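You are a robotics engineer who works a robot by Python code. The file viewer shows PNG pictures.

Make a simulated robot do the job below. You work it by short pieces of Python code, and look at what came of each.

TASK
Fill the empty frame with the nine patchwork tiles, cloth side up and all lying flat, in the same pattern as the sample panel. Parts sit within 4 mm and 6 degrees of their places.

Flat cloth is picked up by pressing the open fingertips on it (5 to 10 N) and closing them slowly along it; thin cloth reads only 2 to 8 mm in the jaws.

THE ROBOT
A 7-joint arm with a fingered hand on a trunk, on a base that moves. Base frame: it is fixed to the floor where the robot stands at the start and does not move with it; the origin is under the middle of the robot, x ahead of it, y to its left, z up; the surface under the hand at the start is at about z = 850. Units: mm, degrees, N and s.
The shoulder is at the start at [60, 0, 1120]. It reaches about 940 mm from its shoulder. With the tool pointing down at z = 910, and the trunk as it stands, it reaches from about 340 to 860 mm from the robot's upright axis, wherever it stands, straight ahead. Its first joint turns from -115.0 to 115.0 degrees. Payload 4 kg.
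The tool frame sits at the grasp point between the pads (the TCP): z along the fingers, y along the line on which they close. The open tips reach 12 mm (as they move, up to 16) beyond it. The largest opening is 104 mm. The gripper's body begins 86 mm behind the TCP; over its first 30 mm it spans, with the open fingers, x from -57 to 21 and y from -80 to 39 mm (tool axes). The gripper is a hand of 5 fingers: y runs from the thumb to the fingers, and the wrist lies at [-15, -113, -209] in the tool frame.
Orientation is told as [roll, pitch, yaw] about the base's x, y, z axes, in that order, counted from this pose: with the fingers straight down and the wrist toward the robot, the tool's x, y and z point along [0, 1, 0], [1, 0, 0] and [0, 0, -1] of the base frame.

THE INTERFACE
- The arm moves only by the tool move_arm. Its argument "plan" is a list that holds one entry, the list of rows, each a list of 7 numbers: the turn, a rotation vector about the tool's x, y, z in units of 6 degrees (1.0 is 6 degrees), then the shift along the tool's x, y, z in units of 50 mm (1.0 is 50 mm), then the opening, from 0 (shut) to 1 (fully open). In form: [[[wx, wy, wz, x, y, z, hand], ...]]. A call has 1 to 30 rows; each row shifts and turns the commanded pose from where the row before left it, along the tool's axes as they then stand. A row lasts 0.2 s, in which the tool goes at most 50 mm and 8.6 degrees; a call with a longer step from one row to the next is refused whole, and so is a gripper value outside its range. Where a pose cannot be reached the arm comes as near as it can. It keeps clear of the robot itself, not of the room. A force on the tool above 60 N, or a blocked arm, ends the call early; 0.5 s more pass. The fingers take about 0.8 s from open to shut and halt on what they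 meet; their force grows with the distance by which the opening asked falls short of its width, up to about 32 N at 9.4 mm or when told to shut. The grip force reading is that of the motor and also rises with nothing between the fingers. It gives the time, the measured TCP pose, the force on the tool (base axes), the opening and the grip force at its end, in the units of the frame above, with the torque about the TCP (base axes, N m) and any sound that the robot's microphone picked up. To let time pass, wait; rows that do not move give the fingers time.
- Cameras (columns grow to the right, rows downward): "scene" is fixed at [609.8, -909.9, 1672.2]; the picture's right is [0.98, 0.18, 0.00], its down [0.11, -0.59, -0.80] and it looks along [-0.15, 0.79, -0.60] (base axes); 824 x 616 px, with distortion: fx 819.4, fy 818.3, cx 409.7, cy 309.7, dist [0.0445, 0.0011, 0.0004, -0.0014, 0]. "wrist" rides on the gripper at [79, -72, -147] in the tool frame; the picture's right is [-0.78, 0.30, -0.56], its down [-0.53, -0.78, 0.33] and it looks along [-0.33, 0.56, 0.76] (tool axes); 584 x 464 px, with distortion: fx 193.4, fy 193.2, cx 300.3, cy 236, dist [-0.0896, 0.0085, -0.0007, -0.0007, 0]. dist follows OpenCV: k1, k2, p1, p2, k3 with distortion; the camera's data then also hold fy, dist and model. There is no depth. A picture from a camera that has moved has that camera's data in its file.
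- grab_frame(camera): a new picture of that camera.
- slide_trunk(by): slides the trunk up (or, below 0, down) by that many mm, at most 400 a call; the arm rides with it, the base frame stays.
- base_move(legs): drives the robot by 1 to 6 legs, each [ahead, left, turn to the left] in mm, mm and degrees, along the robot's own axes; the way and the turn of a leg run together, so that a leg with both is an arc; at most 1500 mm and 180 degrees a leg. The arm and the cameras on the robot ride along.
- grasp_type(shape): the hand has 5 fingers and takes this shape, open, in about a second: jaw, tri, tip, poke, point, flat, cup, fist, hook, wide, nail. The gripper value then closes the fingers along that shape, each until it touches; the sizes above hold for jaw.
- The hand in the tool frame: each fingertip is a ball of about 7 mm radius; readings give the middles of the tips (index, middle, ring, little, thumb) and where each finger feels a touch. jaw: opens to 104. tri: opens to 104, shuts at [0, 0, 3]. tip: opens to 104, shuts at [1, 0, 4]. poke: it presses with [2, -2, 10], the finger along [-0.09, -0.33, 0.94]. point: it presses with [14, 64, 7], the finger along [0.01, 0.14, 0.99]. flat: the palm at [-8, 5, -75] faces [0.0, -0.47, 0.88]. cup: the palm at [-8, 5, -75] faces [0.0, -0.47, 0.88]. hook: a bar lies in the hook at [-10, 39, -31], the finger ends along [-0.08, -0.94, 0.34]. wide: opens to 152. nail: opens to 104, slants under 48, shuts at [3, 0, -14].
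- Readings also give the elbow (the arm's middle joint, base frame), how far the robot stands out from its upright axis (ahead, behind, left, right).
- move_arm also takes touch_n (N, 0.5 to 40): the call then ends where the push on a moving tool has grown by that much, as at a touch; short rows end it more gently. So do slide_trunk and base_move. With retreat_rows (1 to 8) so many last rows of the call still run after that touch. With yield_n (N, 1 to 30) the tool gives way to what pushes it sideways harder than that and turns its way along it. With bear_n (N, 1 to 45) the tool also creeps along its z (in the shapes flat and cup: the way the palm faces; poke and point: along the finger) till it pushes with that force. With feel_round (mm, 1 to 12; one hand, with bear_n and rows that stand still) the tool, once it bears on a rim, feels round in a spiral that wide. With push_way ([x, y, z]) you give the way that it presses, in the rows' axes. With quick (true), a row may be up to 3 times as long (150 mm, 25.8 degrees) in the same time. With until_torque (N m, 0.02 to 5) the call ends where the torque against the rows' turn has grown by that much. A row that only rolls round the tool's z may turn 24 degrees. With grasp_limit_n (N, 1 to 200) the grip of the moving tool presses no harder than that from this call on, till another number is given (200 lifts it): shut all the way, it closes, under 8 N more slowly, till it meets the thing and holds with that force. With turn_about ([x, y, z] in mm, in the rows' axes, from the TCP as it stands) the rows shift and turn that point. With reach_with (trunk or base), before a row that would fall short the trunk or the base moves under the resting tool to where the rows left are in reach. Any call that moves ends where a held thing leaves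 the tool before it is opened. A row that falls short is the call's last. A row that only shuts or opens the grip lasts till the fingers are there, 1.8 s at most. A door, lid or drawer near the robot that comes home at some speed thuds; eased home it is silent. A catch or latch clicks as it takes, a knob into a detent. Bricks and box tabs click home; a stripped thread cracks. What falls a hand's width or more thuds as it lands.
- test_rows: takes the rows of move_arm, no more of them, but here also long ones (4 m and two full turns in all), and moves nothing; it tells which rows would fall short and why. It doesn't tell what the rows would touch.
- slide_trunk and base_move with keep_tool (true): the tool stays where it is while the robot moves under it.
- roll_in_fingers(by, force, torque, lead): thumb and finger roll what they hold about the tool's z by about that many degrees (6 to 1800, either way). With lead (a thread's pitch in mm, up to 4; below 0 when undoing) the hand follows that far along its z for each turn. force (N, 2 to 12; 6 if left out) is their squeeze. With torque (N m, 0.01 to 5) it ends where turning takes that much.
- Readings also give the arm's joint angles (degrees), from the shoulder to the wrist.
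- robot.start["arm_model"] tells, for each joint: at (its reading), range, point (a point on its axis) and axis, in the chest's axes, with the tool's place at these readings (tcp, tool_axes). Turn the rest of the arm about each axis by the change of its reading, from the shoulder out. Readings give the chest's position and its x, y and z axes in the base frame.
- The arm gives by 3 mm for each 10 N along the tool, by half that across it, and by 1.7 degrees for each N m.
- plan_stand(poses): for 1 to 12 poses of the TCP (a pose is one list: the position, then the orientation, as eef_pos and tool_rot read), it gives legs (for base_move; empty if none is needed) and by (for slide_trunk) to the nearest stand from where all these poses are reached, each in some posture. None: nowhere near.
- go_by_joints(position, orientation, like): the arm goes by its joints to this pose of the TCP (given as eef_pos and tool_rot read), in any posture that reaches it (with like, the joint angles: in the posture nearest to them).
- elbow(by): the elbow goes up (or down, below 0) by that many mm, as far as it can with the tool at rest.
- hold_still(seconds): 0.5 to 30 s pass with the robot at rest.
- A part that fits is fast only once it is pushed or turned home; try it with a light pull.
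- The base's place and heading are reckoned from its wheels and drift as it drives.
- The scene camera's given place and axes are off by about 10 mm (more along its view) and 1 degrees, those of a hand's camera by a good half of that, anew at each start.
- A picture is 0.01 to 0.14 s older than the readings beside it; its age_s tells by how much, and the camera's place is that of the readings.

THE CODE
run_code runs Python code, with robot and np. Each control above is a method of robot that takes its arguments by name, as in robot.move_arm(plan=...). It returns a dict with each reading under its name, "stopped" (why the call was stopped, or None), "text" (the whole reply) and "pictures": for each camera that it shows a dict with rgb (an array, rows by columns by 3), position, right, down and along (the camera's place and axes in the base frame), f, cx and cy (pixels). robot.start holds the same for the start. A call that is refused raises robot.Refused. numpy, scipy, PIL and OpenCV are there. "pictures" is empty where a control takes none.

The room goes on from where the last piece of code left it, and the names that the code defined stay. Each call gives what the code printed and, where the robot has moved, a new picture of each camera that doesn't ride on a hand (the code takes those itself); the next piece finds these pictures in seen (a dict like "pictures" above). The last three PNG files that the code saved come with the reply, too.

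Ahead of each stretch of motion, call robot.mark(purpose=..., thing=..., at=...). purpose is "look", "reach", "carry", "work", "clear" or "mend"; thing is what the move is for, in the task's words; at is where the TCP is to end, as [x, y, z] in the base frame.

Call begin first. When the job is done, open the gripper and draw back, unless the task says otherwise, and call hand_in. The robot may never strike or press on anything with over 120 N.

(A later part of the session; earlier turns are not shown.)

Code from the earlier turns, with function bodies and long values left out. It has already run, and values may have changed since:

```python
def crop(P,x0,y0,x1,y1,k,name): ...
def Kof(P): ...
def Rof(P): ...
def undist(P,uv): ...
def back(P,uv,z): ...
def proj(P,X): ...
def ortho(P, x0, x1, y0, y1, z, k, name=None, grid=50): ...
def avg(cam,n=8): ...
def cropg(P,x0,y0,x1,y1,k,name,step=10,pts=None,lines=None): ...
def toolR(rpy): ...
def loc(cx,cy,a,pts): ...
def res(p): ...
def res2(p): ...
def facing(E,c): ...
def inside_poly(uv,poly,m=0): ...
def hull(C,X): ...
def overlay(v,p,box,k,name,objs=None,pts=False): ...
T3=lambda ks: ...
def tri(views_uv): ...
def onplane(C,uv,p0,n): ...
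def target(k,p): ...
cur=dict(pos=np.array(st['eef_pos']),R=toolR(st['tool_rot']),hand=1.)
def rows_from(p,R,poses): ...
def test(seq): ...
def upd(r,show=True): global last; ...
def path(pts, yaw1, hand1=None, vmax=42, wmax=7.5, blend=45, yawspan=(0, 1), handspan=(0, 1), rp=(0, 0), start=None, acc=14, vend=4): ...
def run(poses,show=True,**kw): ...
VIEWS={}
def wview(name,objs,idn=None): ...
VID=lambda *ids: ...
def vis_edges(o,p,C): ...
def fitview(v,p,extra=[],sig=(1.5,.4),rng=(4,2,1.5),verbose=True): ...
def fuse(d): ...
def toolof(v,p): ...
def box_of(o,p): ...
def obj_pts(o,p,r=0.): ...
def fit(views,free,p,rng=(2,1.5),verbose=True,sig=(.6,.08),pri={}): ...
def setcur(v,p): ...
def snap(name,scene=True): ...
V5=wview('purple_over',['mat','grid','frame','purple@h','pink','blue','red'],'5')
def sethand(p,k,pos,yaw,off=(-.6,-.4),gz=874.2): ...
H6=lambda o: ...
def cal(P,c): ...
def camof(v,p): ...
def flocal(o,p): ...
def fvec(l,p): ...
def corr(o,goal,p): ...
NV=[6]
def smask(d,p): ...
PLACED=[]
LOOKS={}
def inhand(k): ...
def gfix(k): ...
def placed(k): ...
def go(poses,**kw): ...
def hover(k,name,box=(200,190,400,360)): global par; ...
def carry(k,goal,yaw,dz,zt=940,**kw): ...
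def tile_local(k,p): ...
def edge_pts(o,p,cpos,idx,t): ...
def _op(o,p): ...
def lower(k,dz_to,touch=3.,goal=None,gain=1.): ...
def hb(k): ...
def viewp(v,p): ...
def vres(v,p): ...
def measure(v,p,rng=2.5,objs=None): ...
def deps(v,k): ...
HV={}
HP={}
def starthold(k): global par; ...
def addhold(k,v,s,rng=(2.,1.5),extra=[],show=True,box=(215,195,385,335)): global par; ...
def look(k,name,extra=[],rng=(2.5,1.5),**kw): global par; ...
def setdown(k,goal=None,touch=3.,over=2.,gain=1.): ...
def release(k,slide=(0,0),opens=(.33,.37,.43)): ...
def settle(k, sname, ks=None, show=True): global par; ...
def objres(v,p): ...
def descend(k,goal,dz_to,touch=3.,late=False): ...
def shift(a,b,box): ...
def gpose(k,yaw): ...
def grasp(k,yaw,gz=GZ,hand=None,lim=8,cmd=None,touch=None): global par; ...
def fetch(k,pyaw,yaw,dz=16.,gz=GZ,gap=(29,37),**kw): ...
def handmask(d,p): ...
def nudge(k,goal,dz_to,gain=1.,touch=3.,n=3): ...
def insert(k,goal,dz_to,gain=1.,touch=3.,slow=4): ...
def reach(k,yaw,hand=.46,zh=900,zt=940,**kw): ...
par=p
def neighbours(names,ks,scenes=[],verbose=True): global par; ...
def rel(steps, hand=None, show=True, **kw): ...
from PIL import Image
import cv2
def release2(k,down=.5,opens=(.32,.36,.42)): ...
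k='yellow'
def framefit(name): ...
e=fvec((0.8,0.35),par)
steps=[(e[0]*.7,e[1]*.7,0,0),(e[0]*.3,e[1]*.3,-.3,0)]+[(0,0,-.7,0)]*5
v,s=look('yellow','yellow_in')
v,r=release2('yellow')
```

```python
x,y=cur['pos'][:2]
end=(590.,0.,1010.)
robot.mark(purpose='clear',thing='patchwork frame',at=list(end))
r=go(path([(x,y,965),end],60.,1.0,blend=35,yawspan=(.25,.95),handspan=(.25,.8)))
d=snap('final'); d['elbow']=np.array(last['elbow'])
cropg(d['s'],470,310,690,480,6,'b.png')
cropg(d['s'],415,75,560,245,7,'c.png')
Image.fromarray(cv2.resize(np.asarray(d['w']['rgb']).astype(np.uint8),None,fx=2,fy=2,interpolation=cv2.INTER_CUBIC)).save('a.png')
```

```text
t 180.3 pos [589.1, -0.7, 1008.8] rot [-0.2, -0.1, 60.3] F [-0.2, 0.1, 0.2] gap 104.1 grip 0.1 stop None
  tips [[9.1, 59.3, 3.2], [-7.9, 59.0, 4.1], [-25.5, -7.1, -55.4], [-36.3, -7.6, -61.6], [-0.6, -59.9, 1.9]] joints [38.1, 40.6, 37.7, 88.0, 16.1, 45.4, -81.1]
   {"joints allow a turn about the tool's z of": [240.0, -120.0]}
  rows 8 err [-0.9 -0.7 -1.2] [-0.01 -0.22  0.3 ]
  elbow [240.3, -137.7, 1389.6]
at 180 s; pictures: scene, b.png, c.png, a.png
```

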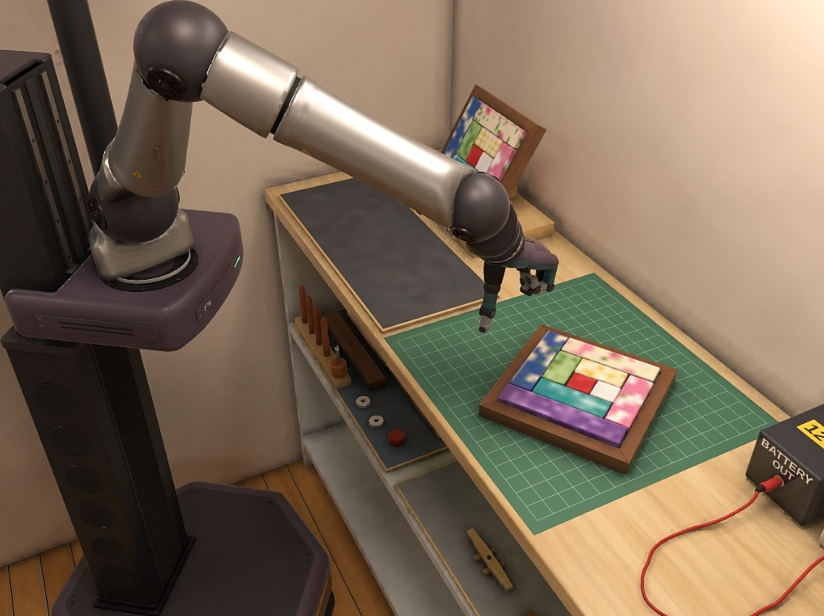

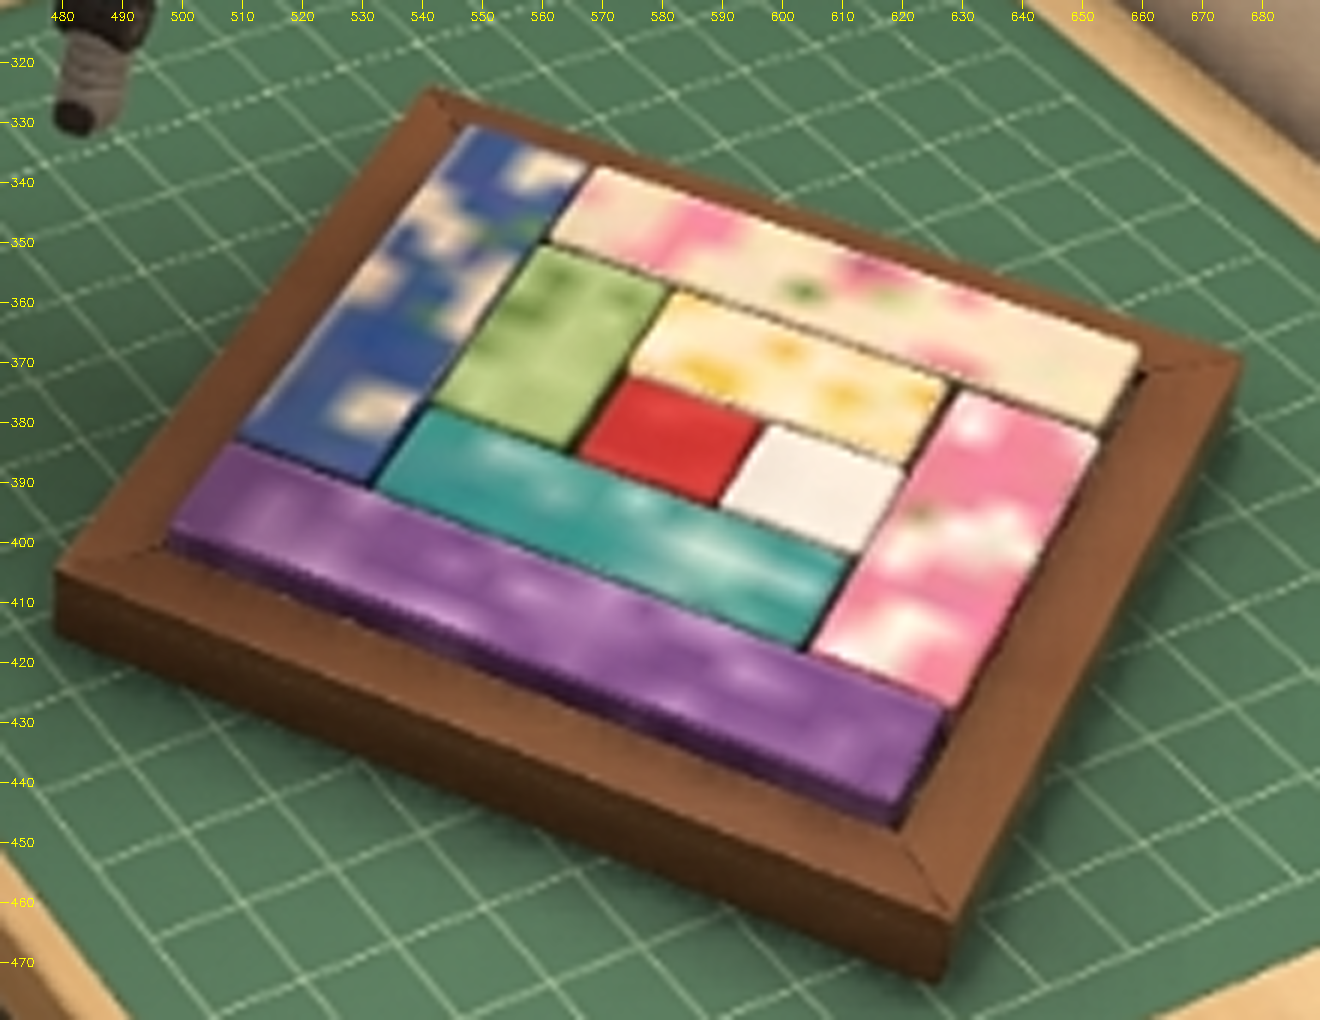

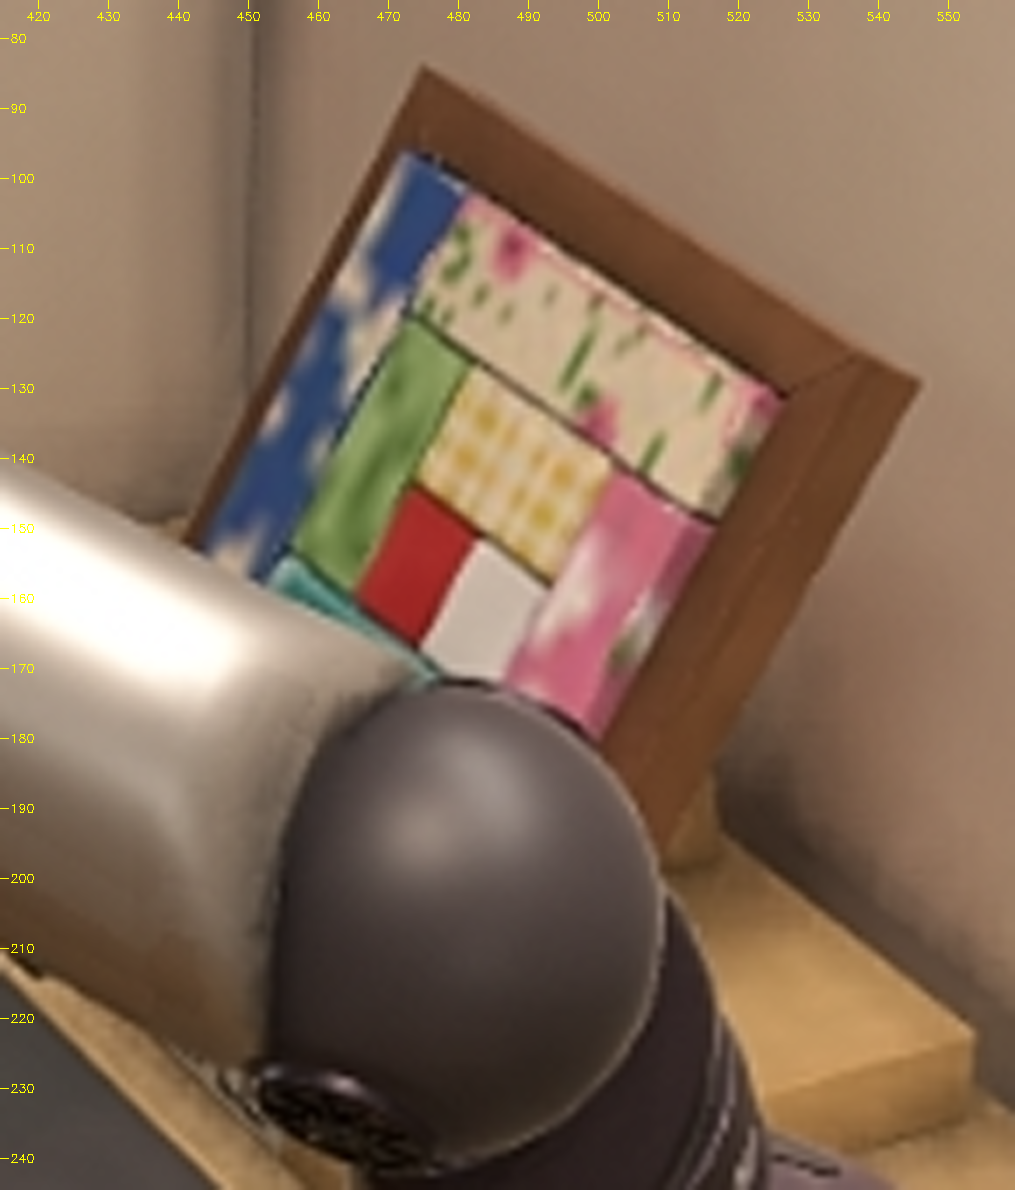

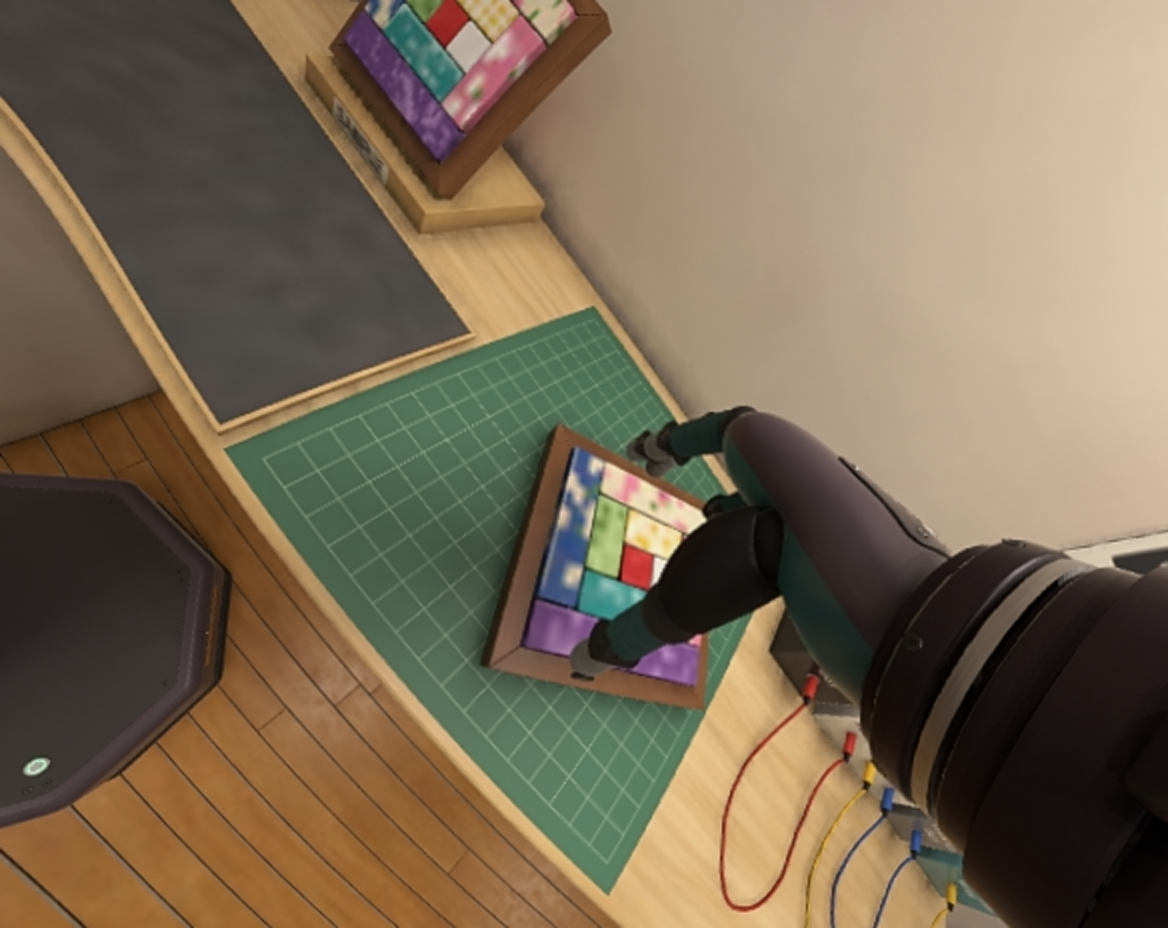

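```python
NV[0]+=1
v=wview('final',['mat','grid','frame'],str(NV[0])); v['skip']=list(V5['skip']); v['occ']=[q+'@f' for q in PLACED]
par=fit([v],VID(v['id']),par,rng=(3,1.5),sig=(1.,.2)); LOOKS['final']=(v,None)
v=LOOKS['yellow_rel'][0]; v0=dict(v); v0['objs']=['mat','grid','frame']; v0['occ']=[q+'@f' for q in PLACED]
par=fit([v0],VID(v['id']),par,rng=(3,1.5),sig=(1.,.2))
neighbours(['final','yellow_rel'],list(PLACED),['final'],verbose=False)
u=par['u']
NOM={'purple':(0,-2*u),'blue':(-2*u,.5*u),'pink':(2*u,0),'white':(u,0),'red':(0,0),'green':(-u,.5*u),'cream':(.5*u,2*u),'teal':(0,-u),'yellow':(.5*u,u)}
for q in PLACED:
    l=flocal(q+'@f',par); print(q,'off by %.1f mm, %.1f deg'%(np.hypot(l[0]-NOM[q][0],l[1]-NOM[q][1]),l[2]))
print('mat angle',par['ma'])
d=VIEWS['final']; s=dict(cam='scene',P=d['s'],objs=[q+'@f' for q in PLACED],occ=['frame'],mask=smask(d,par))
overlay(s,par,(475,315,685,475),6,'b.png',objs=[q+'@f' for q in PLACED]+['frame'])
A=np.asarray(robot.start['pictures']['scene']['rgb']).astype(float); B=np.asarray(d['s']['rgb']).astype(float)
Image.fromarray(np.hstack([A,np.clip(np.abs(A-B)*3,0,255)]).astype(np.uint8)).save('a.png')
```

```text
rms [(521, 0.07)]
  view final [ 588.77   -0.53 1009.77] [-0.75  0.41  0.13  0.    0.04 -0.02]

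rms [(681, 0.19)]
  view yellow_rel [730.78  30.67 896.48] [-0.66  1.35  0.28 -0.09  0.05  0.13]
purple [ -0.74 -72.48  -0.15]
blue [-72.27  18.11  -0.39]
pink [72.95 -0.71 -0.01]
white [37.12 -0.45 -0.22]
red [1.44 0.94 1.11]
green [-37.3   20.98   1.15]
cream [17.33 73.24  0.23]
teal [ -0.05 -37.03   0.06]
yellow [17.63 35.46  0.35]
purple off by 1.1 mm, -0.2 deg
blue off by 0.6 mm, -0.4 deg
pink off by 1.4 mm, -0.0 deg
white off by 1.3 mm, -0.2 deg
red off by 1.7 mm, 1.1 deg
green off by 3.4 mm, 1.1 deg
cream off by 1.6 mm, 0.2 deg
teal off by 1.2 mm, 0.1 deg
yellow off by 0.5 mm, 0.3 deg
mat angle 36.62517680782363
at 180 s; pictures: b.png, a.png
```

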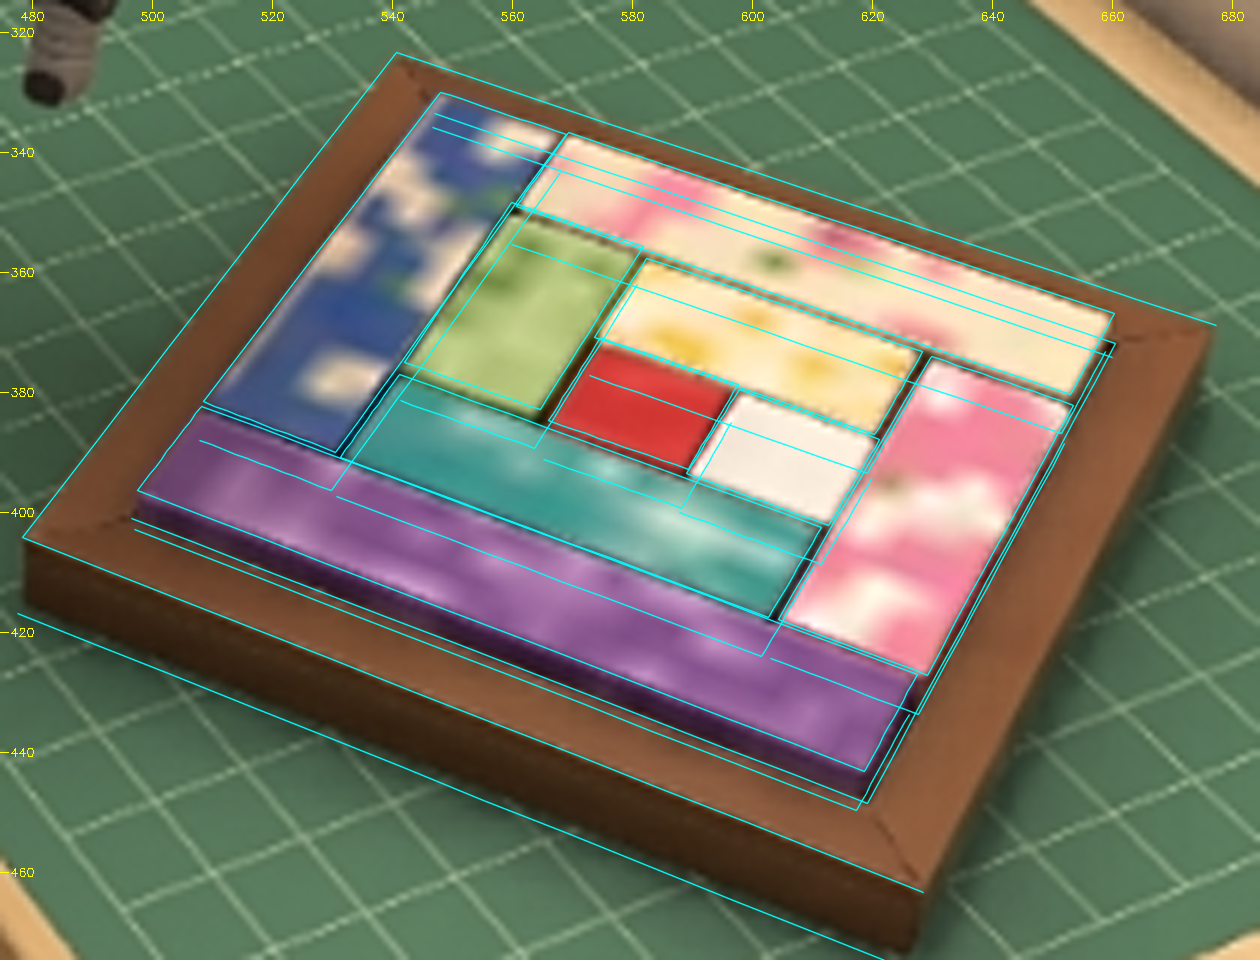

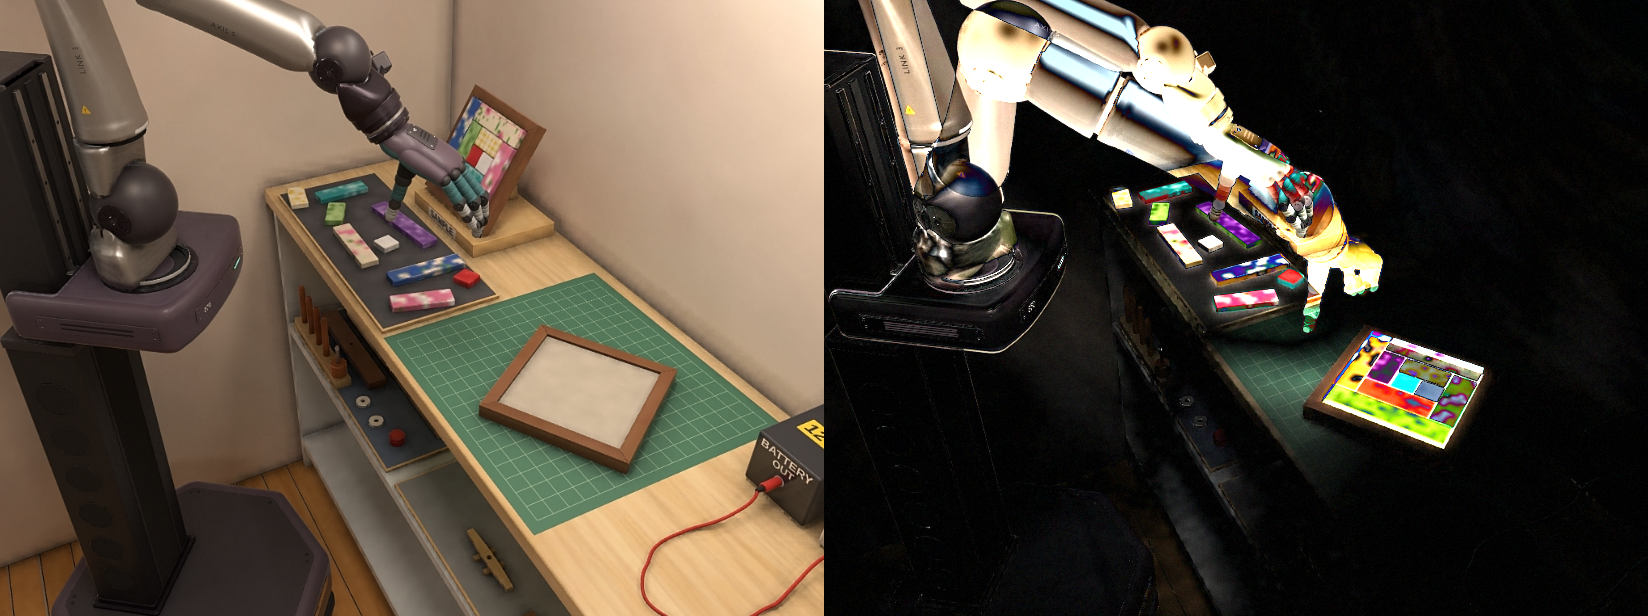

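Request:
hand_in()

```text
Handed in.
```

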